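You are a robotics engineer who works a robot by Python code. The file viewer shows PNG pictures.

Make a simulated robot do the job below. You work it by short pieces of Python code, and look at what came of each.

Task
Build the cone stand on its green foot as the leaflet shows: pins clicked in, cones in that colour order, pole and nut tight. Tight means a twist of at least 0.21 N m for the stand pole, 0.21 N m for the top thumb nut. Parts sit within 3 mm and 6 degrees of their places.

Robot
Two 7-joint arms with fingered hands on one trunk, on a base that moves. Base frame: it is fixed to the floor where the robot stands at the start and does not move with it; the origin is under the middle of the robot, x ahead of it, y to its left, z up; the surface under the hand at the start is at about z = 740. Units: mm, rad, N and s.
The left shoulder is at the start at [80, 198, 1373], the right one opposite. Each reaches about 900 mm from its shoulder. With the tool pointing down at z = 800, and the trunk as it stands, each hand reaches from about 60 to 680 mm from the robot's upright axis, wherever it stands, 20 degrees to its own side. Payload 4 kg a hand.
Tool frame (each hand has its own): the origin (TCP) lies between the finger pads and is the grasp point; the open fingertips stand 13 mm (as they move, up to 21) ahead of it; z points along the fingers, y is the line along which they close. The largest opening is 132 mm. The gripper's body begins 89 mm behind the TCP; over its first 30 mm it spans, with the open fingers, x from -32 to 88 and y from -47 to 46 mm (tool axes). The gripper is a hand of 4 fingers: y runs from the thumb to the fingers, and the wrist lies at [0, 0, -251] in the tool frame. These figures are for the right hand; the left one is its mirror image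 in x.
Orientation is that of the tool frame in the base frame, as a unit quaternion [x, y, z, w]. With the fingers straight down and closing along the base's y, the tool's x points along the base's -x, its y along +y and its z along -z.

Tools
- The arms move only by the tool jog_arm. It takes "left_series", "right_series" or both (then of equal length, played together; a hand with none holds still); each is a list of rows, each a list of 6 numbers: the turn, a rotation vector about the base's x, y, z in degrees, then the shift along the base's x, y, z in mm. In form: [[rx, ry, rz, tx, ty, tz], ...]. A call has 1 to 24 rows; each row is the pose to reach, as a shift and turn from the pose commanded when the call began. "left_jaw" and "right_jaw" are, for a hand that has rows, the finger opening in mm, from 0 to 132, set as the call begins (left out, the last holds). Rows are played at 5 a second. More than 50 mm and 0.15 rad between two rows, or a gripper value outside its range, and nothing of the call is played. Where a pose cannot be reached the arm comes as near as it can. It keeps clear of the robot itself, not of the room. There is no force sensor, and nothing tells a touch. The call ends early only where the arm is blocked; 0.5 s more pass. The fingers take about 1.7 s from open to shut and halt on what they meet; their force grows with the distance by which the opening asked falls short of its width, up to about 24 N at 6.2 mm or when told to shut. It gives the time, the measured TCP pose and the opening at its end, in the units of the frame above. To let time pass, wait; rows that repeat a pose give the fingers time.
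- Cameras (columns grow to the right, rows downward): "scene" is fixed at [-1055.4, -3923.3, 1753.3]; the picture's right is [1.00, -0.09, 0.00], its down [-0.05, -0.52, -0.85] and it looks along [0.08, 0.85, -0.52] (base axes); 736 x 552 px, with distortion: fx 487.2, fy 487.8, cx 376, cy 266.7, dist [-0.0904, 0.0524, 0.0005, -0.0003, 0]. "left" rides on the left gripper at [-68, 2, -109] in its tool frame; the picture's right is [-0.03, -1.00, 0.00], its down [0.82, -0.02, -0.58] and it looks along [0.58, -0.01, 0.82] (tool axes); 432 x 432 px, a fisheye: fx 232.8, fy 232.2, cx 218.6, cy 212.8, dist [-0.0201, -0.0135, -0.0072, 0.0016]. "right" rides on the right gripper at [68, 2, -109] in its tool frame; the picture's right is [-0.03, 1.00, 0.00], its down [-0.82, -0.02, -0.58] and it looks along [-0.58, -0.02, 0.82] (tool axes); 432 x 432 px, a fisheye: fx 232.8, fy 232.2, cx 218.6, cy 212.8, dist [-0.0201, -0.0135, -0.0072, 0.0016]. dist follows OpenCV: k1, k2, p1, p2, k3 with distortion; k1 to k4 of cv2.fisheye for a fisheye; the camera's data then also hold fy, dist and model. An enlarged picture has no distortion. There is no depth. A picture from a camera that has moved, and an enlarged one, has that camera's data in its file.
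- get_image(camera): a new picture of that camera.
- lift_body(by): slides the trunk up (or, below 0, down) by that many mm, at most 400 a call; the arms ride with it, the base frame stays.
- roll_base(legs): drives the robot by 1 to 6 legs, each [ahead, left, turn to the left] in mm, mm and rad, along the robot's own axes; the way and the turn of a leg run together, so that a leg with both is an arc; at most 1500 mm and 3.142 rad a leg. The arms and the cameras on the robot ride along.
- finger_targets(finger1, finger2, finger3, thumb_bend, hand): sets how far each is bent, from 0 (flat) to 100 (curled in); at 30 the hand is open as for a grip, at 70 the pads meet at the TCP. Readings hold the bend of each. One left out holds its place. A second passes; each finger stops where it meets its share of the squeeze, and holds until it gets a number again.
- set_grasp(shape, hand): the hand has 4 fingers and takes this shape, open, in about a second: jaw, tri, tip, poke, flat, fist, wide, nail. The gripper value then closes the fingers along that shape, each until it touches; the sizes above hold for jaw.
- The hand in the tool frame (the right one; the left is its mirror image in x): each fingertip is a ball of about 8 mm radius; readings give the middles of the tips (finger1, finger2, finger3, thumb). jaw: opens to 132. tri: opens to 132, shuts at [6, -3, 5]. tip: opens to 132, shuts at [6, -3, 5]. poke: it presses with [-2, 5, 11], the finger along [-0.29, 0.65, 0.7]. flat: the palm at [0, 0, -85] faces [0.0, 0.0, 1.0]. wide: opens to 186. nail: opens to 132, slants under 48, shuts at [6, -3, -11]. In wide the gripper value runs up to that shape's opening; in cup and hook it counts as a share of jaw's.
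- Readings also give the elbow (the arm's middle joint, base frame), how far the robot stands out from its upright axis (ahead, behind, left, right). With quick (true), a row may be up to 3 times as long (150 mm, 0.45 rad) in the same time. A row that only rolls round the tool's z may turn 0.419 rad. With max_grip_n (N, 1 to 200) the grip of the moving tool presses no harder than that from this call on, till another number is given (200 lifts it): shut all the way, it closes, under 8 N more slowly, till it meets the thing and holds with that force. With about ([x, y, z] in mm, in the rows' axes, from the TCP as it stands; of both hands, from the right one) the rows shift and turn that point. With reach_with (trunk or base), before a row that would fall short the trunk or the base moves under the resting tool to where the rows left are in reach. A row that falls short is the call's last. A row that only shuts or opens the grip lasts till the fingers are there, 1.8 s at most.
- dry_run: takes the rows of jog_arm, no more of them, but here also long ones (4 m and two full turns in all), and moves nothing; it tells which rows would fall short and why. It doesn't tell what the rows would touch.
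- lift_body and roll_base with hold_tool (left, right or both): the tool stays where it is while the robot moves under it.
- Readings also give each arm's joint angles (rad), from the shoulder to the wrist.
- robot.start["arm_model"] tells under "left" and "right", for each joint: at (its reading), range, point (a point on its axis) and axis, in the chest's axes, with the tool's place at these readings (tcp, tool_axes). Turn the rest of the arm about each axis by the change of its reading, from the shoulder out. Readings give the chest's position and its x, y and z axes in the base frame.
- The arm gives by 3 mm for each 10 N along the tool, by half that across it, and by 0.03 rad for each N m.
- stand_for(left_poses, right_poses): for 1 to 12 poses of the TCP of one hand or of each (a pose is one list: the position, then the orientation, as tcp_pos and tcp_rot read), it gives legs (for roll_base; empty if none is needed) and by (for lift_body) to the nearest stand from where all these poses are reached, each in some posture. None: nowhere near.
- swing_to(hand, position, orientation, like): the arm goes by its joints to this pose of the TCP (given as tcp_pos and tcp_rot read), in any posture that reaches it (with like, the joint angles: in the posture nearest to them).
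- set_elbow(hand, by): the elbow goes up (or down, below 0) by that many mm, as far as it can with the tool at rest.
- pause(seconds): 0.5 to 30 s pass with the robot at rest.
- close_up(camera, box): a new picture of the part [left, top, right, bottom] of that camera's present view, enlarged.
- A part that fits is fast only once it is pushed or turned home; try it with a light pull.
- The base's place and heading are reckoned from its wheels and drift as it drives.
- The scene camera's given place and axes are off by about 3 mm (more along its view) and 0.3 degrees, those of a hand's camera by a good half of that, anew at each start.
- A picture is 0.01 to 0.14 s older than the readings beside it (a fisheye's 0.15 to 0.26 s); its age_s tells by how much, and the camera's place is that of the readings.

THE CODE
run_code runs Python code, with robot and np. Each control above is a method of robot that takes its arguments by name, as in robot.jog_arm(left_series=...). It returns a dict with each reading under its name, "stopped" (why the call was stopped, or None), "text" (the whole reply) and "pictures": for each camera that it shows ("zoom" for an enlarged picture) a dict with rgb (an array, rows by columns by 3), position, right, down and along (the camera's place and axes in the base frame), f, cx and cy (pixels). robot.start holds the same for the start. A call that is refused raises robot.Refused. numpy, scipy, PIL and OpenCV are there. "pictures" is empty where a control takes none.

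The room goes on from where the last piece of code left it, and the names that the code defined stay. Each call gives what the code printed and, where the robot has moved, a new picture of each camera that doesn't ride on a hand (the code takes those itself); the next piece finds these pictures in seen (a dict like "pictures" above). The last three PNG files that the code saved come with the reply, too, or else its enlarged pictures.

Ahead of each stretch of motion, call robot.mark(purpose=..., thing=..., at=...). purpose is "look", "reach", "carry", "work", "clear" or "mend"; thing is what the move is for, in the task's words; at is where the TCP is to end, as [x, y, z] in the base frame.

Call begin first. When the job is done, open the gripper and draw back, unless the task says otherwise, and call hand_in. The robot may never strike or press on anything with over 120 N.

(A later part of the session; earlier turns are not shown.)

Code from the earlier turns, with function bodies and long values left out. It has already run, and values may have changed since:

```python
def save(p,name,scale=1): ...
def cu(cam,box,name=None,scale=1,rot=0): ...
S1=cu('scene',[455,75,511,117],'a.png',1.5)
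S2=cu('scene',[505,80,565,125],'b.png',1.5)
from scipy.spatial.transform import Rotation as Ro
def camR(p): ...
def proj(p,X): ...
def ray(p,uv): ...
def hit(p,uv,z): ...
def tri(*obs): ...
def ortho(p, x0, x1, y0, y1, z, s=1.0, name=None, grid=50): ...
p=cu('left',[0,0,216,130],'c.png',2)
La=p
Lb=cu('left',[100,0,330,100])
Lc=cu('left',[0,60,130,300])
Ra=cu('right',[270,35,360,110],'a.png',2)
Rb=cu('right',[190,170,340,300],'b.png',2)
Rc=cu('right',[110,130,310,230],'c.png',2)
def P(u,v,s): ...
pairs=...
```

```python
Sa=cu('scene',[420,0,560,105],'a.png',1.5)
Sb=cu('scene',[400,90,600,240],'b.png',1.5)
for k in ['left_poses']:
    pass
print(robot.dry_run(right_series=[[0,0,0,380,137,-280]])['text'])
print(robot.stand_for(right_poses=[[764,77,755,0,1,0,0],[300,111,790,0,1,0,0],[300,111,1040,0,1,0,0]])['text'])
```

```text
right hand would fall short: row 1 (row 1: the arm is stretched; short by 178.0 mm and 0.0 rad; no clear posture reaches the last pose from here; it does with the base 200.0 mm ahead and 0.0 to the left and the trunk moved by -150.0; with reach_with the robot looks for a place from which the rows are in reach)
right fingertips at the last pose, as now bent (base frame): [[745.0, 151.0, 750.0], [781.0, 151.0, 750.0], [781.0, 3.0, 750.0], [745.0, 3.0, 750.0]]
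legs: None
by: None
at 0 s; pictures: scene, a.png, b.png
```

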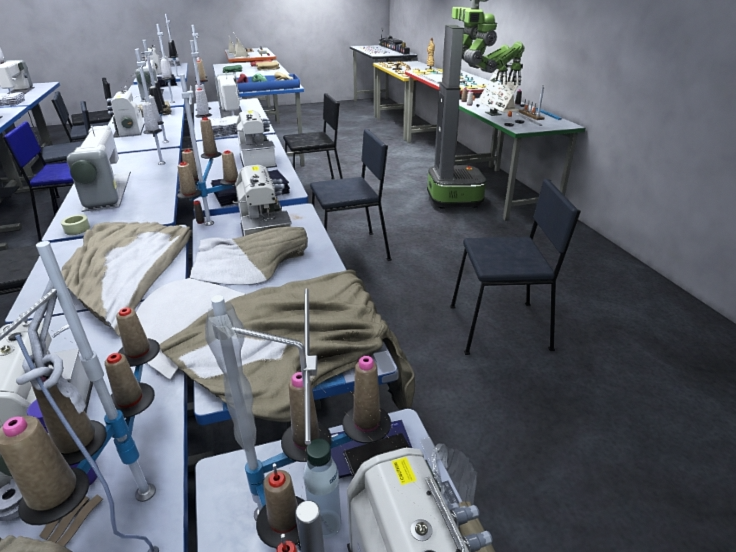

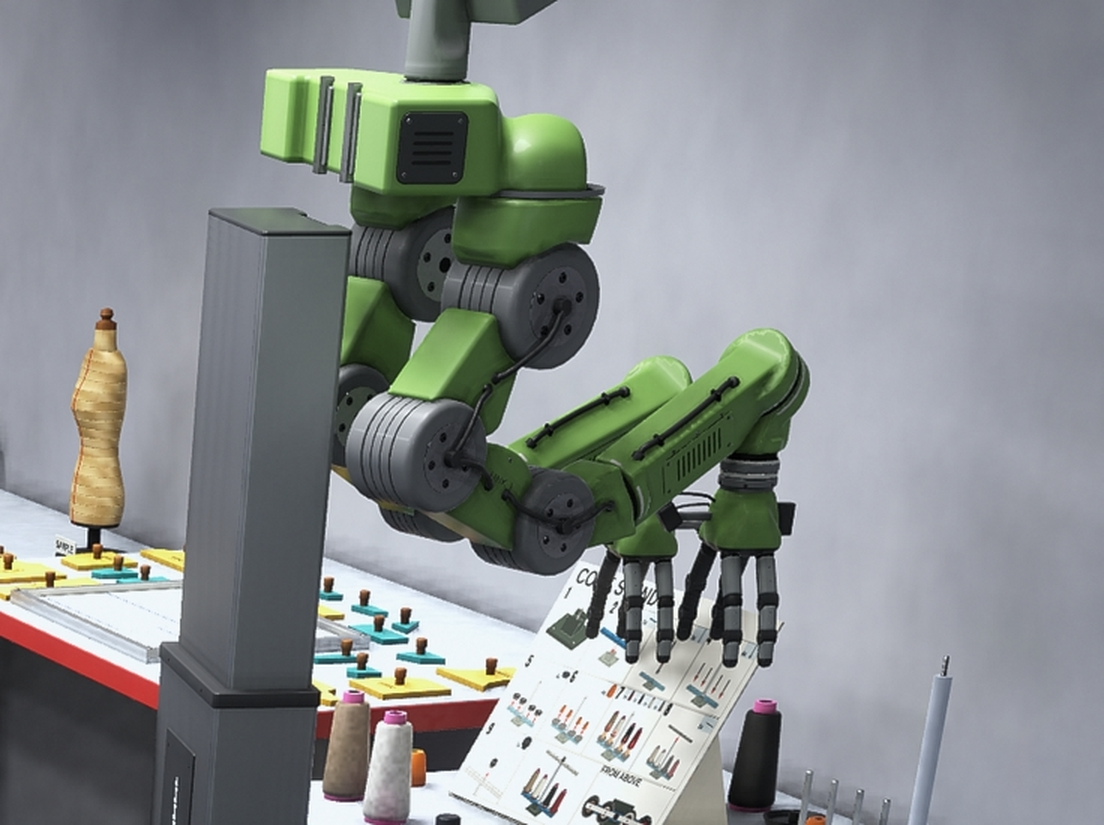

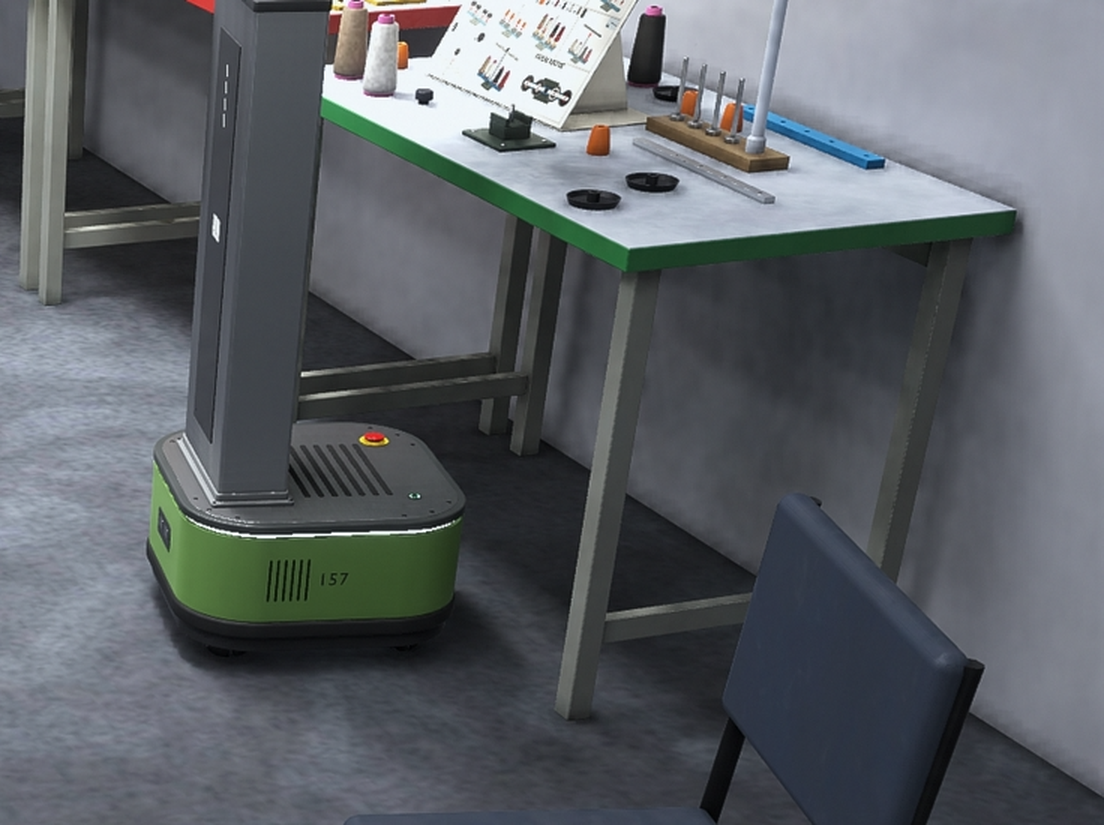

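```python
TH=np.arctan2(0.203,0.979)
ex=np.array([np.cos(TH),np.sin(TH),0]);ey=np.array([-np.sin(TH),np.cos(TH),0]);ez=np.array([0,0,1.])
def T(X): X=np.asarray(X,float);return np.array([X@ex,X@ey,X[2]])
def W(a,b,c): return a*ex+b*ey+c*ez
def vert(p,uv,xy):
    # point on the ray nearest to the vertical through xy
    o,d=ray(p,uv);t=((np.array(xy[:2])-o[:2])@d[:2])/(d[:2]@d[:2]);return o+t*d
def yplane(p,uv,X0,n):
    o,d=ray(p,uv);return o+d*((X0-o)@n)/(d@n)
pole=np.array([624.5,-61.5])
for n,uv in dict(top=(701,87),sh=(693,132),shl=(671,132),shr=(715,134),sock=(606,621),sockl=(575,622),sockr=(638,623),bot=(602,661)).items(): print(n,vert(S2,P(*uv,1.5),pole))
for n,uv in dict(l=(502,620),r=(555,620),pl=(538,500),pr=(556,502),b=(528,628)).items(): print('pin',n,vert(S2,P(*uv,1.5),[611.6,-2.2]))
for n,uv in dict(bl=(964,719),br=(1023,712),tl=(967,690),tr=(1026,685)).items(): print('blue',n,T(hit(S2,P(*uv,1.5),740.5 if n[0]=='b' else 755.2)))
for n,uv in dict(h1=(964,674),h2=(851,628),h3=(771,596),h4=(695,564),h5=(591,522)).items(): print('blue',n,T(hit(S2,P(*uv,1.5),755.2)))
# leaflet
Sl=cu('scene',[474,68,530,118])
c1=hit(Sl,P(556,719,1.5),741);c2=hit(Sl,P(158,555,1.5),741);print('leaf',T(c1),T(c2),c1,c2)
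print('top',T(yplane(Sl,P(872,190,1.5),c1,ey)),T(yplane(Sl,P(441,62,1.5),c2,ey)))
print('back',T(hit(S2,P(250,545,1.5),741)),T(hit(S2,P(189,524,1.5),741)))
for n,(p_,uv) in dict(white=(S1,(290,590)),brown=(S1,(187,531)),nut=(S1,(444,624)),or4=(S1,(364,499)),black=(S2,(239,443)),dish3=(S2,(342,486)),or3=(S2,(394,550))).items(): print(n,T(hit(p_,P(*uv,1.5),740.5)),hit(p_,P(*uv,1.5),740.5))
w=hit(S1,P(290,590,1.5),740.5)
for n,uv in dict(top=(315,314),tl=(287,315),tr=(343,315),sh=(312,345),sl=(268,346),sr=(357,348),bl=(232,575),br=(351,578)).items(): print('cone',n,vert(S1,P(*uv,1.5),w))
w=hit(S1,P(444,624,1.5),740.5)
for n,uv in dict(top=(449,579),tl=(417,582),tr=(481,582),u=(447,606),bl=(425,622),br=(464,622)).items(): print('nut',n,vert(S1,P(*uv,1.5),w))
for n,uv in dict(l=(181,747),r=(357,754),hl=(250,736),hr=(290,736),b=(268,778)).items(): print('dish',n,vert(S2,P(*uv,1.5),[430.8,-167]))
for n,uv in dict(l=(55,665),r=(131,667),hl=(78,582),hr=(130,584)).items(): print('or',n,vert(S2,P(*uv,1.5),[416,28.6]))
```

```text
top [ 624.44  -61.47 1014.01]
sh [624.36 -61.44 994.77]
shl [615.74 -57.71 994.21]
shr [633.1  -65.26 994.49]
sock [623.48 -61.06 778.93]
sockl [611.02 -55.69 777.45]
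sockr [636.49 -66.76 779.13]
bot [624.66 -61.57 760.82]
pin l [600.42   2.51 764.46]
pin r [622.23  -6.75 766.23]
pin pl [606.96  -0.23 819.9 ]
pin pr [614.45  -3.42 819.57]
pin b [611.7   -2.24 761.68]
blue bl [ 749.2  -258.02  740.5 ]
blue br [ 782.98 -255.09  740.5 ]
blue tl [ 744.21 -262.63  755.2 ]
blue tr [ 775.77 -262.71  755.2 ]
blue h1 [ 760.36 -237.13  755.2 ]
blue h2 [ 760.68 -147.71  755.2 ]
blue h3 [760.26 -83.32 755.2 ]
blue h4 [761.7  -17.78 755.2 ]
blue h5 [761.64  71.55 755.2 ]
leaf [430.59  92.7  741.  ] [405.15 507.21 741.  ] [402.8 178.2 741. ] [293.73 578.9  741.  ]
top [ 576.53   92.7  1003.27] [ 551.24  507.21 1003.58]
back [609.36 131.3  741.  ] [603.34 178.73 741.  ]
white [264.77 394.61 740.5 ] [179.13 440.14 740.5 ]
brown [271.81 520.86 740.5 ] [160.39 565.2  740.5 ]
nut [303.37 311.68 740.5 ] [233.76 366.79 740.5 ]
or4 [385.8  558.71 740.5 ] [264.33 625.4  740.5 ]
black [721.98 329.   740.5 ] [640.14 468.74 740.5 ]
dish3 [721.79 229.86 740.5 ] [660.09 371.62 740.5 ]
or3 [673.44 103.42 740.5 ] [638.42 238.   740.5 ]
cone top [178.17 440.42 866.13]
cone tl [165.79 443.87 865.21]
cone tr [190.6  436.87 866.16]
cone sh [178.19 440.41 852.2 ]
cone sl [158.67 445.83 851.01]
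cone sr [198.24 434.65 851.66]
cone bl [152.33 447.55 746.3 ]
cone br [205.93 432.38 747.25]
nut top [233.84 366.76 761.01]
nut tl [219.91 370.9  759.  ]
nut tr [248.01 362.45 760.34]
nut u [234.23 366.65 748.74]
nut bl [225.3  369.31 741.01]
nut br [242.46 364.15 741.84]
dish l [ 394.27 -152.96  750.15]
dish r [ 465.74 -181.2   752.65]
dish hl [ 421.66 -163.41  757.13]
dish hr [ 437.79 -169.78  758.39]
dish b [ 431.54 -167.29  739.1 ]
or l [399.09  34.81 740.08]
or r [431.69  22.69 741.44]
or hl [403.94  33.05 778.83]
or hr [426.17  24.78 779.41]
at 0 s; pictures: 022_zoom.png
```

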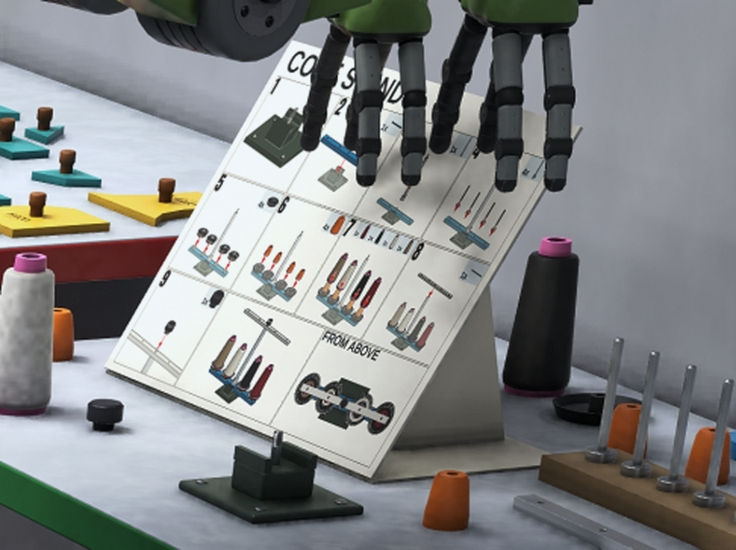

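```python
from scipy.optimize import least_squares
AM=robot.start['arm_model']
def fk(h,q):
    m=AM[h];Rm=np.eye(3);t=np.zeros(3);pts=[];axs=[]
    for i in range(7):
        a=np.array(m['axis'][i],float);a/=np.linalg.norm(a);p0=np.array(m['point'][i],float)
        pts.append(Rm@p0+t);axs.append(Rm@a)
        Ri=Ro.from_rotvec(a*(q[i]-m['at'][i])).as_matrix()
        t=Rm@(p0-Ri@p0)+t;Rm=Rm@Ri
    A=np.array(m['tool_axes']).T
    return Rm@np.array(m['tcp'])+t, Rm@A, np.array(pts), np.array(axs)
def jac(h,q):
    p,Rm,pts,axs=fk(h,q)
    return p,Rm,pts,np.vstack([np.cross(axs,p-pts).T,axs.T*300])
def ik(h,p,Rt,q0,it=150,wq=0.0):
    lo,hi=np.array(AM[h]['range']).T;q=np.clip(np.array(q0,float),lo,hi)
    for i in range(it):
        pp,Rm,pts,J=jac(h,q)
        e=np.r_[p-pp,Ro.from_matrix(Rt@Rm.T).as_rotvec()*300]
        if np.linalg.norm(e)<0.3: break
        Jm=J.copy()
        for k in range(3):
            dq=Jm.T@np.linalg.solve(Jm@Jm.T+100*np.eye(6),e)
            bad=((q<=lo+1e-6)&(dq<0))|((q>=hi-1e-6)&(dq>0))
            if not bad.any(): break
            Jm[:,bad]=0
        n=np.abs(dq).max()
        if n>0.25:dq*=0.25/n
        q=np.clip(q+dq,lo,hi)
    return q,np.linalg.norm(e),pts
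def Rdown(yaw):
    # yaw = heading of the tool's x axis in the base frame
    x=np.array([np.cos(yaw),np.sin(yaw),0]);z=np.array([0,0,-1.]);return np.c_[x,np.cross(z,x),z]
q0={h:np.array(AM[h]['at']) for h in AM}
# reach: horizontal distance from the shoulder against TCP height below the chest
for dz in [-680,-630,-580,-530,-480,-430,-380,-330]:
    ok=[]
    for r in range(40,660,20):
        q,e,pts=ik('right',np.array([78+r,-198,dz]),Rdown(np.pi),[0,-0.2,1.2,1.1,1.5,2.3,0.3])
        if e<1: ok.append(r)
    print(dz,ok[0],ok[-1],len(ok))
```

```text
-680 40 480 23
-630 40 520 25
-580 40 540 26
-530 40 580 28
-480 40 600 29
-430 80 620 28
-380 100 620 27
-330 360 640 15
at 0 s; pictures: none, as the robot has not moved
```

```python
for n,uv,z in [('wall1',(1104,800),0),('wall2',(640,508),0),('wall3',(320,297),0),('wall4',(1000,732),0),('corner br',(1016,210),740),('corner fr',(628,250),740),('front',(325,95),740),('leg fr',(573,720),0),('leg bl',(528,455),0)]:
    print(n,T(hit(Sb,P(*uv,1.5),z)))
for uv in [(0,692),(400,628),(700,580)]: print('edge',T(hit(Rb,P(*uv,2),740)))
print('blue far edge',T(hit(Rb,P(107,648,2),755)),T(hit(Rb,P(700,562,2),755)),'near',T(hit(Rb,P(91,608,2),755)),T(hit(Rb,P(700,520,2),755)))
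for n,uv in [('col fr',(288,498)),('col br',(220,500))]:
    print(n,[hit(Sb,P(*uv,1.5),z) for z in (250,280,310)])
for n,uv in [('collar fr',(316,692)),('collar br',(225,692)),('top fr',(351,231)),('top br',(265,235))]:
    print(n,yplane(Sa,P(*uv,1.5),np.array([0,-90,0]),np.array([0,1,0.])))
Sc=cu('scene',[530,90,610,150],'a.png',1.5)
Rd=cu('right',[100,240,220,330],'b.png',2)
```

```text
wall1 [ 841.8  -942.96    0.  ]
wall2 [804.69 262.76  -0.  ]
wall3 [ 795.97 1602.78    0.  ]
wall4 [ 840.5  -710.53    0.  ]
corner br [ 820.27 -513.37  740.  ]
corner fr [ 182.39 -530.73  740.  ]
front [175.85 416.19 740.  ]
leg fr [ 240.03 -485.8     0.  ]
leg bl [744.91 567.3   -0.  ]
edge [ 823.52 -332.4   740.  ]
edge [ 819.44 -106.37  740.  ]
edge [816.63  49.13 740.  ]
blue far edge [ 781.04 -258.57  755.  ] [783.69  42.27 755.  ] near [ 748.32 -258.56  755.  ] [753.23  41.12 755.  ]
col fr [array([ -59.13, -107.94,  250.  ]), array([ -79.02, -184.08,  280.  ]), array([ -98.9 , -260.22,  310.  ])]
col br [array([-167.69, -106.9 ,  250.  ]), array([-185.41, -183.06,  280.  ]), array([-203.12, -259.22,  310.  ])]
collar fr [-58.74 -90.   996.18]
collar br [-154.84  -90.    997.84]
top fr [ -63.82  -90.   1425.86]
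top br [-148.9  -90.  1423. ]
at 0 s; pictures: a.png, b.png
```

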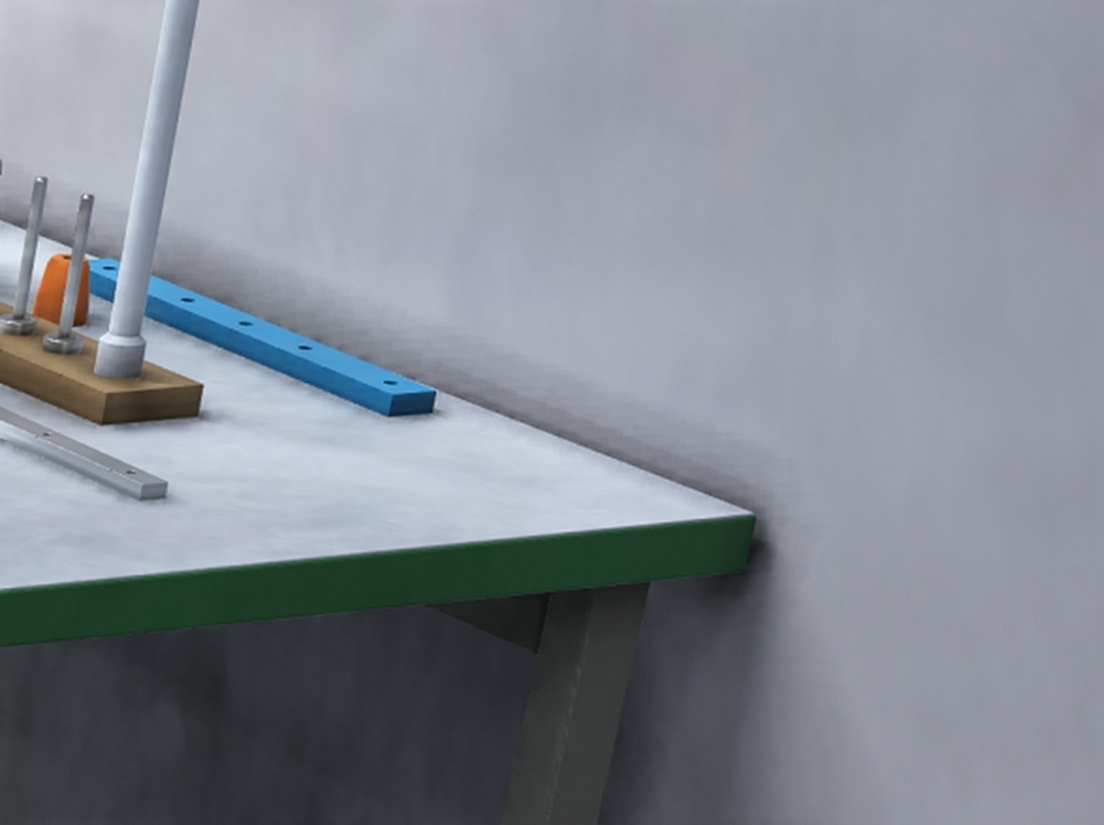

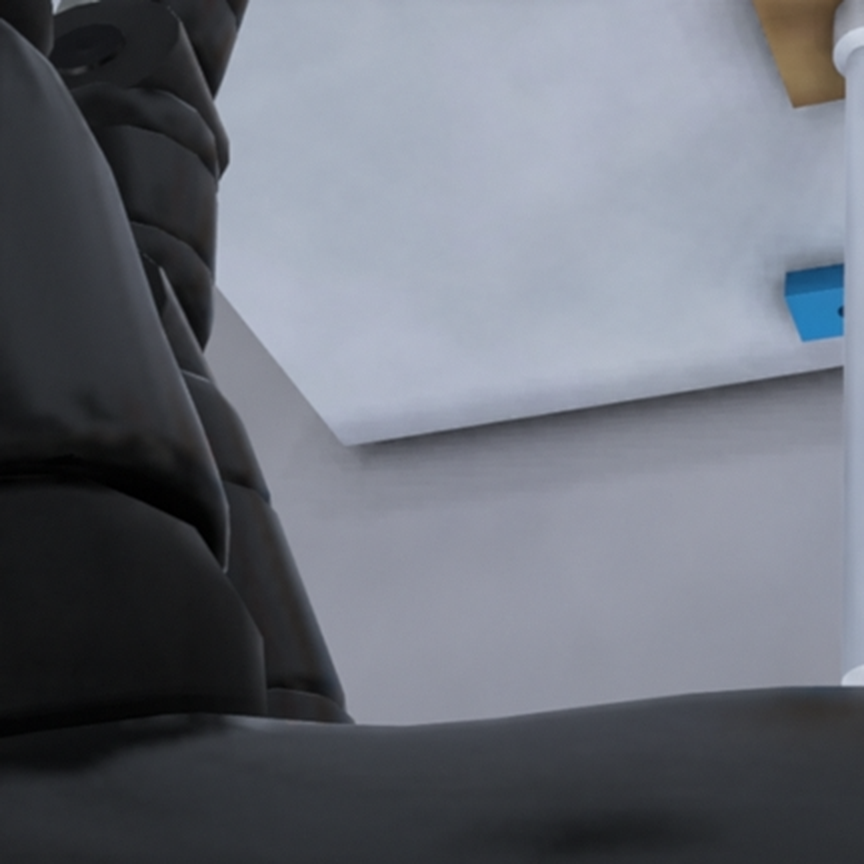

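```python
Sf=cu('scene',[486,104,508,120],'a.png',1.5)
Lf=cu('left',[290,150,380,230],'b.png',2)
ortho(Ra,240,370,40,190,777,6,'c.png',grid=10)
print(Sf['f'])
```

```text
7187.1
at 0 s; pictures: a.png, b.png, c.png
```

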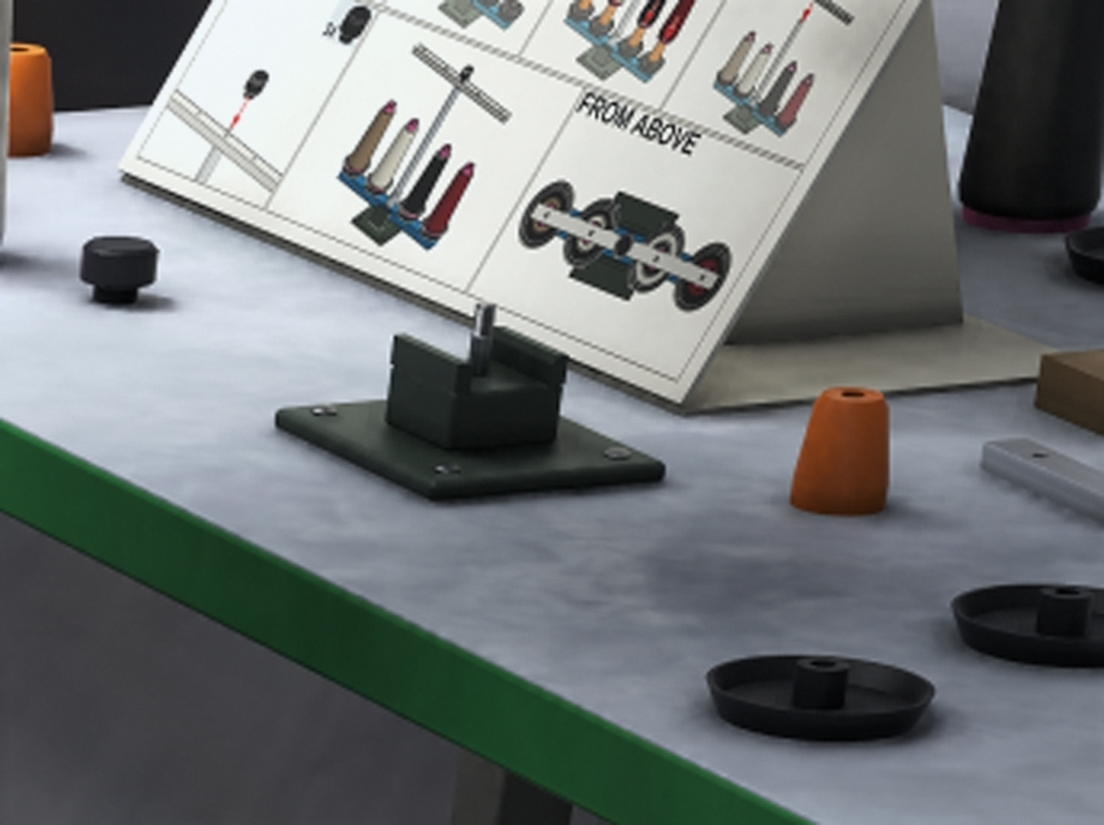

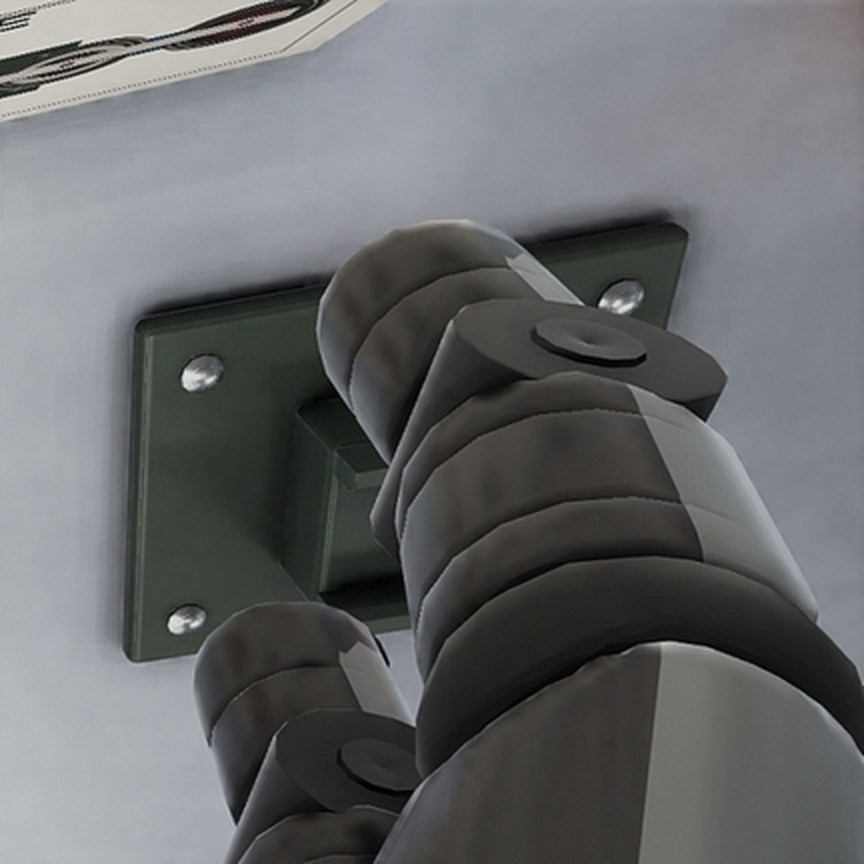

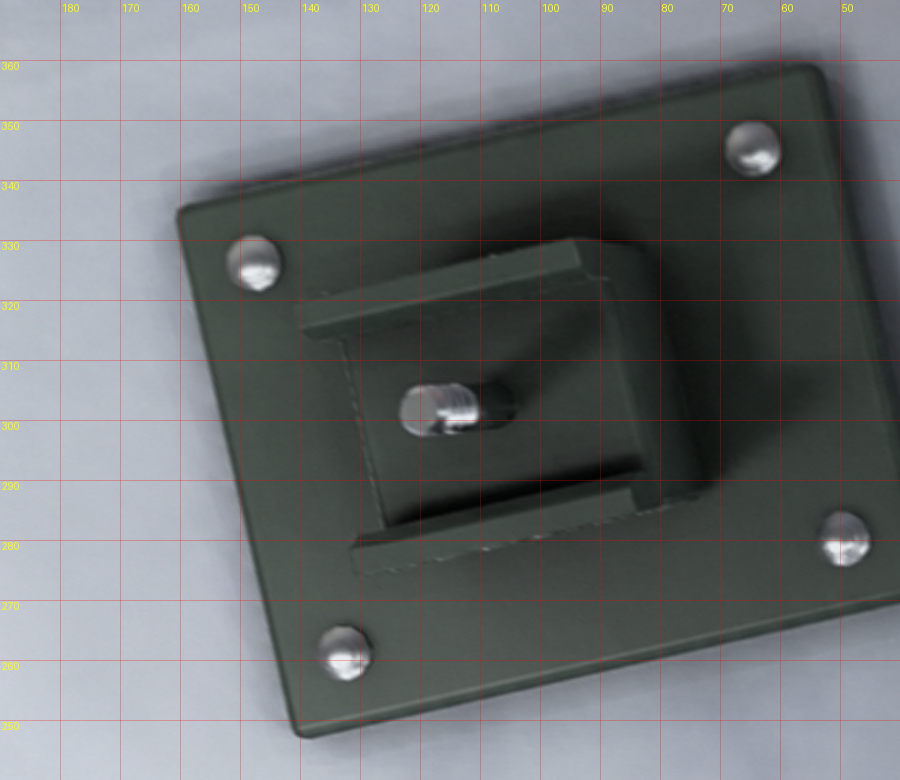

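```python
prs={'lipNR':((Sf,P(459,365,1.5)),(Ra,P(301,457,2))),
'lipFR':((Sf,P(569,357,1.5)),(Ra,P(297,668,2))),
'lipNL':((Sf,P(394,335,1.5)),(Ra,P(500,395,2))),
'floorR':((Sf,P(510,390,1.5)),(Ra,P(286,566,2))),
'stud':((Sf,P(486,305,1.5)),(Ra,P(421,533,2))),
's_fl':((Lf,P(202,373,2)),(Ra,P(493,646,2))),
's_nl':((Lf,P(186,619,2)),(Ra,P(531,321,2))),
's_fr':((Lf,P(620,298,2)),(Ra,P(177,735,2))),
}
for k,o in prs.items():
    X,r=tri(*o);print(k,X,T(X),r)
sc=[hit(Ra,P(*uv,2),748.5) for uv in [(170,437),(177,735),(531,321),(493,646)]]
print(np.array(sc),np.mean(sc,0))
d=sc[2]-sc[0]+sc[3]-sc[1];print(np.degrees(np.arctan2(d[1],d[0]))-90,np.linalg.norm(d)/2)
d=sc[1]-sc[0]+sc[3]-sc[2];print(np.degrees(np.arctan2(d[1],d[0])),np.linalg.norm(d)/2)
st=robot.start
cur={h:(np.array(st[h+'_tcp_pos']),Ro.from_quat(st[h+'_tcp_rot'])) for h in ('left','right')}
def dry(h,poses):
    p0,r0=cur[h];rows=[]
    for p,Rt in poses:
        rows.append(list(np.degrees((Ro.from_matrix(Rt)*r0.inv()).as_rotvec()))+list(np.array(p)-p0))
    return robot.dry_run(**{h+'_series':[[float(x) for x in r] for r in rows]})['text'].split('\n')[0]
for p in [(166,0,790),(166,0,980),(186,-65,800),(186,-155,800),(186,-155,950),(166,65,870),(166,155,870),(250,0,1000),(600,-130,760)]:
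    for yaw in (-90,180,90):
        print(p,yaw,dry('right',[(p,Rdown(np.radians(yaw)))])[:260])
```

```text
lipNR [283.82  83.33 780.28] [294.83  23.97 780.28] [1.5 1.5]
lipFR [328.89  94.07 779.94] [341.14  25.33 779.94] [1.19 1.19]
lipNL [273.05 129.54 780.41] [293.67  71.4  780.41] [1.82 1.82]
floorR [306.06  89.27 769.48] [317.81  25.27 769.48] [1.02 1.02]
stud [300.57 111.37 795.29] [316.92  48.02 795.29] [1.38 1.38]
s_fl [326.68 166.7  743.94] [353.72  96.9  743.94] [0.79 0.79]
s_nl [255.72 150.71 743.48] [281.    95.65 743.48] [0.43 0.43]
s_fr [347.38  76.24 743.4 ] [355.63   4.13 743.4 ] [0.8 0.8]
[[277.44  58.18 748.5 ]
 [347.69  74.19 748.5 ]
 [256.85 147.83 748.5 ]
 [327.24 163.71 748.5 ]] [302.3  110.97 748.5 ]
12.903835012910378 91.90575724960765
12.77791127899505 72.10311809574186
(166, 0, 790) -90 every row is in reach
(166, 0, 790) 180 every row is in reach
(166, 0, 790) 90 right hand would fall short: row 1 (row 1: joint 7 at its end (1 is at the shoulder); short by 59.0 mm and 0.279 rad; another posture of the arm reaches the last pose; with reach_with the robot looks for a place from which the rows are in reach)
(166, 0, 980) -90 every row is in reach
(166, 0, 980) 180 every row is in reach
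(166, 0, 980) 90 every row is in reach
(186, -65, 800) -90 every row is in reach
(186, -65, 800) 180 every row is in reach
(186, -65, 800) 90 right hand would fall short: row 1 (row 1: joint 7 at its end (1 is at the shoulder); short by 35.0 mm and 0.175 rad; another posture of the arm reaches the last pose; with reach_with the robot looks for a place from which the rows are in reach)
(186, -155, 800) -90 every row is in reach
(186, -155, 800) 180 every row is in reach
(186, -155, 800) 90 every row is in reach
(186, -155, 950) -90 every row is in reach
(186, -155, 950) 180 every row is in reach
(186, -155, 950) 90 every row is in reach
(166, 65, 870) -90 every row is in reach
(166, 65, 870) 180 every row is in reach
(166, 65, 870) 90 right hand would fall short: row 1 (row 1: joint 7 at its end (1 is at the shoulder); short by 25.0 mm and 0.14 rad; another posture of the arm reaches the last pose; with reach_with the robot looks for a place from which the rows are in reach)
(166, 155, 870) -90 right hand would fall short: row 1 (row 1: the arm would meet the other arm; short by 28.0 mm and 0.122 rad; no clear posture reaches the last pose from here; it does with the base 71.0 mm ahead and 71.0 to the left; it does with the tool turned by [0.0, 0.262
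(166, 155, 870) 180 right hand would fall short: row 1 (row 1: the arm would meet the other arm; short by 27.0 mm and 0.0 rad; no clear posture reaches the last pose from here; it does with the base 71.0 mm ahead and 71.0 to the left; it does with the tool turned by [0.0, 0.262, 
(166, 155, 870) 90 right hand would fall short: row 1 (row 1: joint 7 at its end (1 is at the shoulder); short by 41.0 mm and 0.175 rad; no clear posture reaches the last pose from here; it does with the base 71.0 mm ahead and 71.0 to the left; it does with the tool turned by [0
(250, 0, 1000) -90 every row is in reach
(250, 0, 1000) 180 every row is in reach
(250, 0, 1000) 90 every row is in reach
(600, -130, 760) -90 every row is in reach
(600, -130, 760) 180 every row is in reach
(600, -130, 760) 90 every row is in reach
at 0 s; pictures: scene
```

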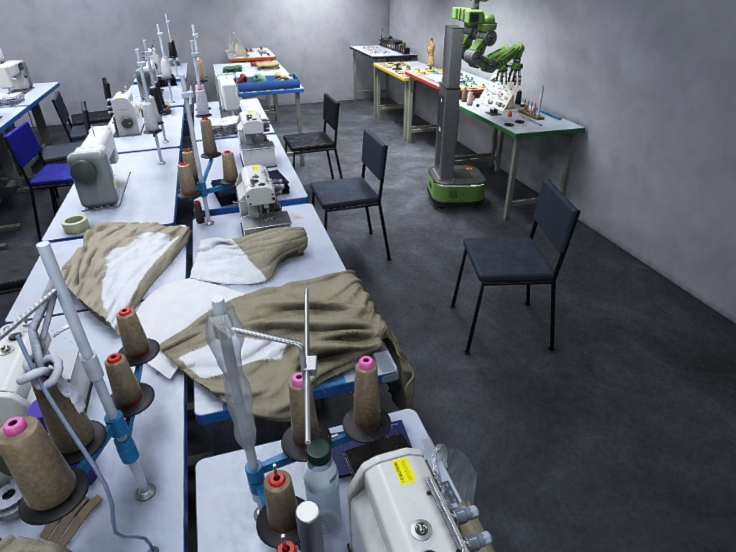

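```python
from scipy.spatial.transform import Slerp
from scipy.ndimage import gaussian_filter1d
TH=np.radians(12.85)
ex=np.array([np.cos(TH),np.sin(TH),0]);ey=np.array([-np.sin(TH),np.cos(TH),0])
S={'r':robot.start}
def upd(r):
    if 'right_tcp_pos' in r: S['r']=r
    return r
def pose(h): r=S['r'];return np.array(r[h+'_tcp_pos'],float),Ro.from_quat(r[h+'_tcp_rot']).as_matrix()
def joints(h): return np.array(S['r'][h+'_joint angles'])
def chest(): return np.array(S['r']['chest position'],float),np.array(S['r']['chest axes'],float).T
def RT(yaw,lean=0,about=None):
    # tool down, its x at yaw (deg) in the table frame; lean (deg) about a base axis
    M=Rdown(TH+np.radians(yaw))
    if lean: M=Ro.from_rotvec(np.radians(lean)*np.array(about)).as_matrix()@M
    return M
def path(start,wps,v=42,w=0.13,rnd=25,ease=True,vend=None):
    Ps=[start[0]]+[np.array(a,float) for a,b in wps];Rs=[start[1]]
    for a,b in wps: Rs.append(Rs[-1] if b is None else b)
    pts=[Ps[0]];rots=[Ro.from_matrix(Rs[0])]
    for i in range(len(Ps)-1):
        rv=Ro.from_matrix(Rs[i+1]@Rs[i].T).as_rotvec()
        n=max(1,int(np.ceil(max(np.linalg.norm(Ps[i+1]-Ps[i])/v,np.linalg.norm(rv)/w)*40)))
        for k in range(1,n+1):
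            pts.append(Ps[i]+(Ps[i+1]-Ps[i])*k/n);rots.append(Ro.from_rotvec(rv*k/n)*Ro.from_matrix(Rs[i]))
    pts=np.array(pts);Q=np.array([r.as_quat() for r in rots])
    for i in range(1,len(Q)):
        if Q[i]@Q[i-1]<0:Q[i]*=-1
    N=len(pts)
    if rnd and len(wps)>1:
        sg=min(rnd/v*40,N/8);m=min(int(4*sg)+1,N-1)
        def sm(A):
            B=np.vstack([2*A[0]-A[m:0:-1],A,2*A[-1]-A[-2:-m-2:-1]]);return gaussian_filter1d(B,sg,axis=0)[m:m+N]
        pts=sm(pts);Q=sm(Q)
    L=(N-1)/40
    n=int(np.ceil(L+(1.5 if ease and L>1.5 else 0)))
    sp=np.ones(n)
    if ease and n>=4: sp[0]=0.5;sp[-1]=0.3;sp[-2]=0.7
    elif ease and n==3: sp[0]=0.7;sp[-1]=0.6
    s=np.cumsum(sp)/sp.sum()*(N-1)
    out=[]
    for t in s:
        i=min(int(t),N-2);f=t-i
        out.append((pts[i]*(1-f)+pts[i+1]*f,Ro.from_quat(Q[i]*(1-f)+Q[i+1]*f).as_matrix()))
    return out
def rows_of(start,ps):
    return [[float(x) for x in np.r_[np.degrees(Ro.from_matrix(b@start[1].T).as_rotvec()),a-start[0]]] for a,b in ps]
def stat(h):
    r=S['r'];p,M=pose(h)
    print(h,'T',T(p),'yaw %.2f'%((np.degrees(np.arctan2(M[1,0],M[0,0])-TH)+180)%360-180),'z',T(M[:,2])*57.3,'gap',r[h+'_finger_gap'],'q',joints(h),'chest',T(chest()[0]),'t',r['time'],r['stopped'])
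def play(plans,jaws={},starts=None,**kw):
    n=max(len(v) for v in plans.values())
    plans={h:v+[v[-1]]*(n-len(v)) for h,v in plans.items()}
    st_={h:(starts[h] if starts and h in starts else pose(h)) for h in plans}
    for i in range(0,n,24):
        a={h+'_series':rows_of(st_[h],v[i:i+24]) for h,v in plans.items()}
        if i==0: a.update({h+'_jaw':float(j) for h,j in jaws.items() if j is not None})
        r=upd(robot.jog_arm(**a,**kw))
        if r['stopped'] or 'short' in r['text'].split('time:')[0]:
            print('!!',r['text'].split('time:')[0],r['stopped']);break
        st_={h:v[i:i+24][-1] for h,v in plans.items()}
    for h in plans: stat(h)
    return r
def go(h,wps,jaw=None,start=None,v=42,w=0.13,rnd=25,**kw):
    s0=start or pose(h)
    return play({h:path(s0,wps,v,w,rnd)},{h:jaw},{h:s0},**kw)
def mark(pu,th,at): robot.mark(purpose=pu,thing=th,at=[float(x) for x in at])
# obstacles as point clouds (table frame -> base)
def cyl(c,r,z0,z1,step=8):
    return np.array([W(c[0]+r*np.cos(a),c[1]+r*np.sin(a),z) for a in np.linspace(0,2*np.pi,10,endpoint=False) for z in np.linspace(z0,z1,int((z1-z0)/step)+2)])
def quad(a,b,c,step=10):
    a,b,c=map(np.array,(a,b,c))
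    return np.array([W(*(a+(b-a)*s+(c-a)*t)) for s in np.linspace(0,1,int(np.linalg.norm(b-a)/step)+2) for t in np.linspace(0,1,int(np.linalg.norm(c-a)/step)+2)])
OB={'leaflet':np.vstack([quad((426,67,741),(415,490,741),(574,71,1004)),quad((600,120,741),(592,440,741),(530,118,920))]),
'wall':quad((818,-500,740),(818,700,740),(818,-500,1400),14),
'pole':cyl((595,-199),10,760,1014)}
for i,y in enumerate((-138,-88,-39,11)): OB['pin%d'%(i+1)]=cyl((595,y),4,760,855)
for n,c in dict(white=(275,388),brown=(283,514),black=(730,316),red=(620,567)).items(): OB[n]=cyl(c,24,740,867)
def segd(Pn,a,b):
    d=b-a;t=np.clip((Pn-a)@d/(d@d+1e-9),0,1);return np.linalg.norm(Pn-a-t[:,None]*d,axis=1)
def boxd(Pl,lo,hi): return np.linalg.norm(np.maximum(np.maximum(np.array(lo)-Pl,Pl-np.array(hi)),0),axis=1)
def clear(h,q,ch,gap=60,skip=(),held=None):
    p,M,pts,axs=fk(h,q);c,C=ch;p=c+C@p;M=C@M;pts=c+pts@C.T;wr=p-251*M[:,2];res={}
    sx=1 if h=='right' else -1
    for n,Pn in OB.items():
        if n in skip: continue
        Pl=(Pn-p)@M;Pl[:,0]*=sx;g=max(gap/2+18,47)
        d={'elbow':segd(Pn,pts[2],pts[3]).min()-65,'fore':segd(Pn,pts[3],wr).min()-46,'wrist':min(np.linalg.norm(Pn-wr,axis=1).min()-62,segd(Pn,wr,p-140*M[:,2]).min()-42),
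           'body':boxd(Pl,(-35,-47,-150),(35,47,-85)).min(),'cam':boxd(Pl,(35,-22,-135),(88,22,-89)).min(),'fing':boxd(Pl,(-29,-g,-89),(29,g,21)).min()}
        if held is not None: d['held']=boxd(Pl,*held).min()
        k=min(d,key=d.get);res[n]=(d[k],k)
    return res
def sim(h,ps,q=None,ch=None,thr=45,**kw):
    q=joints(h) if q is None else q;ch=ch or chest();worst={};emax=0
    for i,(a,b) in enumerate(ps):
        q,e,pts=ik(h,ch[1].T@(a-ch[0]),ch[1].T@b,q);emax=max(emax,e)
        for n,(d,k) in clear(h,q,ch,**kw).items():
            if n not in worst or d<worst[n][0]: worst[n]=(round(float(d)),k,i)
    print(h,len(ps),'rows; ik err %.1f'%emax,'q',q,{n:v for n,v in worst.items() if v[0]<thr});return q
def dr(h,ps): 
    t=robot.dry_run(**{h+'_series':rows_of(pose(h),ps[::int(np.ceil(len(ps)/23))]+ps[-1:])})['text'];print(t.split('\n')[0]);return t
pl=path(pose('left'),[((340,335,995),Rdown(np.radians(185))),((200,350,1010),Rdown(np.radians(270)))])
q=sim('left',pl,gap=132);dr('left',pl)
chA=(W(145,41.6,1373-45),Ro.from_euler('z',TH).as_matrix())
print(clear('left',q,chA,132))
pR=(chA[0]+chA[1]@(pose('right')[0]-chest()[0])+[0,0,45],chA[1]@pose('right')[1]);print(T(pR[0]))
```

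```text
left 15 rows; ik err 48.1 q [ 1.09 -1.15  1.17  1.99  1.04 -2.5   3.  ] {'leaflet': (29, 'fing', 0)}
left hand would fall short: row 3, 4, 5, 6, 7, 8, 9, 10, 11, 12, 13, 14, 15, 16 (row 3: the arm would meet the robot's body; short by 17.0 mm and 0.052 rad; no clear posture reaches the last pose from here; it does with the base 0.0 mm ahead and -100.0 to the left; it does with the tool turned by [0.0, -0.262, 0.0] rad about the base axes; with reach_with the robot looks for a place from which the rows are in reach)
{'leaflet': (np.float64(94.84823905728994), 'fing'), 'wall': (np.float64(405.82665576586203), 'fing'), 'pole': (np.float64(471.82288126009416), 'elbow'), 'pin1': (np.float64(489.86665879418786), 'elbow'), 'pin2': (np.float64(467.06849432161823), 'elbow'), 'pin3': (np.float64(448.4816051094306), 'elbow'), 'pin4': (np.float64(410.5297756997568), 'fing'), 'white': (np.float64(44.09779052209869), 'fing'), 'brown': (np.float64(69.97843427213435), 'fing'), 'black': (np.float64(307.8508615656254), 'fing'), 'red': (np.float64(231.1553543007769), 'fing')}
[ 527.5  -18.7 1034.5]
at 0 s; pictures: scene
```

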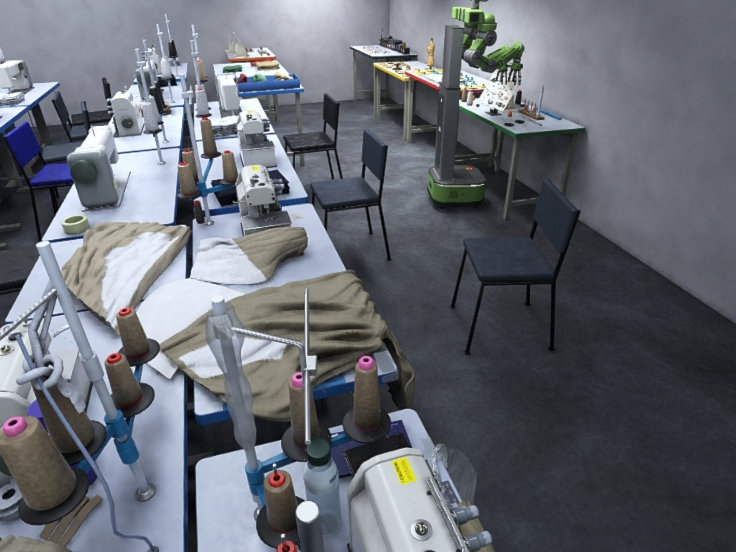

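```python
import time
def code(t):
    if 'every row' in t: return 'ok '
    c='B' if "robot's body" in t else 'O' if 'other arm' in t else 'J' if 'joint' in t else 'S' if 'stretched' in t else '?'
    if 'another posture of the arm reaches' in t: return c+'p '
    if 'no clear posture' in t: return c+'x '
    return c+'t '
t0=time.time()
for z in (800,900,1000):
  for yaw in (180,):
    print('z',z,'yaw',yaw,'   y= 0 65 155 250 350 450 550')
    for x in (130,175,230,290):
        print(x,[code(dry('left',[((x,y,z),Rdown(np.radians(yaw)))])) for y in (0,65,155,250,350,450,550)])
print(time.time()-t0)
```

```text
z 800 yaw 180    y= 0 65 155 250 350 450 550
130 ['Jp ', 'Bp ', 'Bp ', 'Bx ', 'ok ', 'ok ', 'ok ']
175 ['Jp ', 'ok ', 'Bp ', 'Bx ', 'ok ', 'ok ', 'ok ']
230 ['ok ', 'ok ', 'ok ', 'Bx ', 'ok ', 'ok ', 'ok ']
290 ['ok ', 'ok ', 'ok ', 'ok ', 'ok ', 'ok ', 'ok ']
z 900 yaw 180    y= 0 65 155 250 350 450 550
130 ['Bp ', 'Bp ', 'Bp ', 'Bx ', 'ok ', 'ok ', 'ok ']
175 ['Bp ', 'Bp ', 'Bp ', 'Bx ', 'ok ', 'ok ', 'ok ']
230 ['Jp ', 'Jp ', 'Bp ', 'Bx ', 'ok ', 'ok ', 'ok ']
290 ['ok ', 'ok ', 'ok ', 'ok ', 'ok ', 'ok ', 'ok ']
z 1000 yaw 180    y= 0 65 155 250 350 450 550
130 ['Bp ', 'Bt ', 'Bt ', 'Bx ', 'Bt ', 'Bp ', 'ok ']
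175 ['Bp ', 'Bt ', 'Bt ', 'Bx ', 'Bt ', 'Bp ', 'ok ']
230 ['Bp ', 'Bp ', 'Bt ', 'Bx ', 'Bx ', 'Bp ', 'ok ']
290 ['Jp ', 'Bp ', 'Bp ', 'Bx ', 'Bt ', 'ok ', 'ok ']
22.424442529678345
at 0 s; pictures: scene
```

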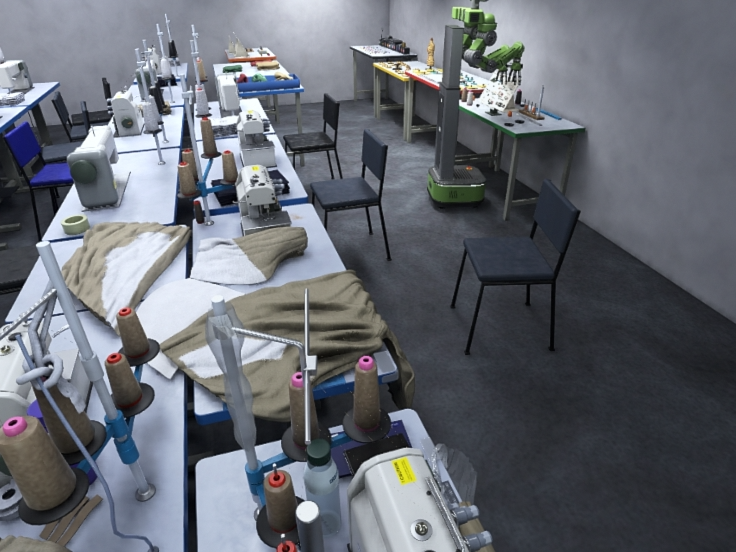

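```python
p0,M0=pose('left');sh=np.array([79.5,197.5,0])
wps=[]
for f in (0.25,0.5,0.75,1):
    Rz=Ro.from_euler('z',np.radians(56*f)).as_matrix()
    a=sh+Rz@(p0-sh);a[2]=p0[2]+45*min(1,f*2);wps.append((a,Rz@M0))
pl=path(pose('left'),wps)
q=sim('left',pl,gap=132);t=dr('left',pl)
print(wps[-1][0],{k:round(v[0]) for k,v in clear('left',q,(W(135,41.6,1373-60),chA[1]),132).items()})
if 'every row' in t:
    mark('clear','left hand away from the leaflet',wps[-1][0])
    play({'left':pl})
```

```text
left 11 rows; ik err 0.2 q [ 1.35 -0.58  1.57  1.01  1.1  -2.64  2.29] {'leaflet': (18, 'fing', 0)}
every row is in reach
[ 157.4   549.76 1010.  ] {'leaflet': 146, 'wall': 441, 'pole': 480, 'pin1': 518, 'pin2': 496, 'pin3': 476, 'pin4': 457, 'white': 140, 'brown': 64, 'black': 414, 'red': 227}
left T [ 274.27  500.02 1010.2 ] yaw -137.06 z [  0.14  -0.08 -57.3 ] gap 131.8 q [ 1.36 -0.58  1.57  1.03  1.15 -2.69  2.33] chest [   1.04    1.4  1369.6 ] t 3.4 None
at 3 s; pictures: scene
```

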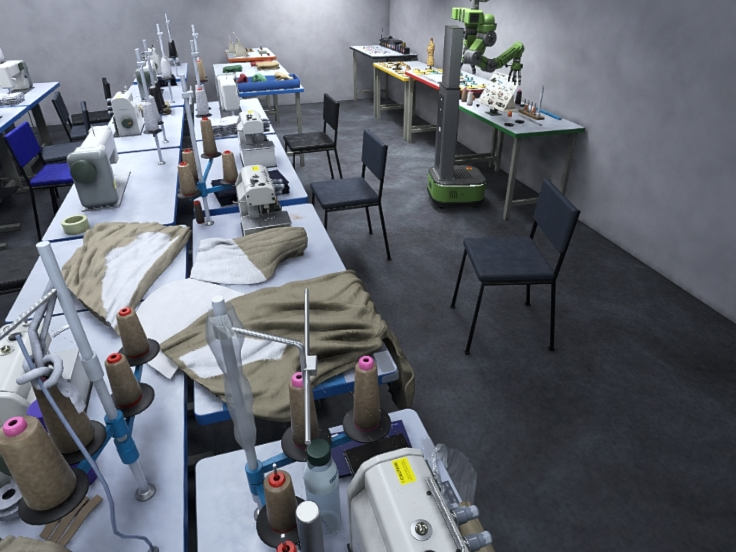

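```python
L1=robot.get_image(camera='left')['pictures']['left'];save(L1,'a.png',2)
mark('reach','blue bar',W(520,-18,1035))
r=upd(robot.roll_base(legs=[[129,56,0.2225]]))
print(r['text'])
stat('left');stat('right')
R1=robot.get_image(camera='right')['pictures']['right'];save(R1,'b.png',2)
L2=robot.get_image(camera='left')['pictures']['left'];save(L2,'c.png',2)
```

```text
time: 5.3
left_tcp_pos: [152.7, 642.1, 1010.3]
left_tcp_rot: [-0.566, 0.825, -0.002, -0.001]
left_finger_gap: 131.8
left_shape: jaw
left_bend: [30.0, 30.0, 30.0, 30.0]
left_fingertips: [[-17.6, 74.4, 5.1], [18.2, 74.6, 5.4], [17.8, -73.8, 5.2], [-17.8, -74.1, 5.4]]
left_joint angles: [1.36, -0.583, 1.566, 1.028, 1.147, -2.693, 2.33]
left_elbow: [151.1, 345.2, 1166.9]
right_tcp_pos: [510.9, 99.4, 1033.2]
right_tcp_rot: [-0.113, 0.994, -0.003, -0.002]
right_finger_gap: 131.7
right_shape: jaw
right_bend: [30.0, 30.0, 30.0, 30.0]
right_fingertips: [[17.8, 73.4, 6.1], [-18.4, 74.1, 5.1], [-17.7, -74.7, 4.6], [18.3, -73.5, 5.0]]
right_joint angles: [-0.426, -0.728, 1.679, 1.101, 1.866, 2.84, 0.721]
right_elbow: [279.8, -77.2, 1175.5]
trunk travel left (down, up): [-779.0, 61.0]
robot x, y, heading: [121.7, 68.4, 0.222]
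stands out: [448.0, 275.0, 636.0, 316.0]
chest position: [124.9, 73.8, 1369.1]
chest axes: [[0.9745, 0.2243, -0.0026], [-0.2243, 0.9745, -0.002], [0.002, 0.0025, 1.0]]
left T [ 291.68  592.06 1010.3 ] yaw -123.95 z [ -0.02  -0.26 -57.3 ] gap 131.8 q [ 1.36 -0.58  1.57  1.03  1.15 -2.69  2.33] chest [ 138.19   44.17 1369.1 ] t 5.3 None
right T [ 520.21  -16.71 1033.2 ] yaw -179.88 z [ -0.27  -0.32 -57.3 ] gap 131.7 q [-0.43 -0.73  1.68  1.1   1.87  2.84  0.72] chest [ 138.19   44.17 1369.1 ] t 5.3 None
at 5 s; pictures: scene, a.png, b.png, c.png
```

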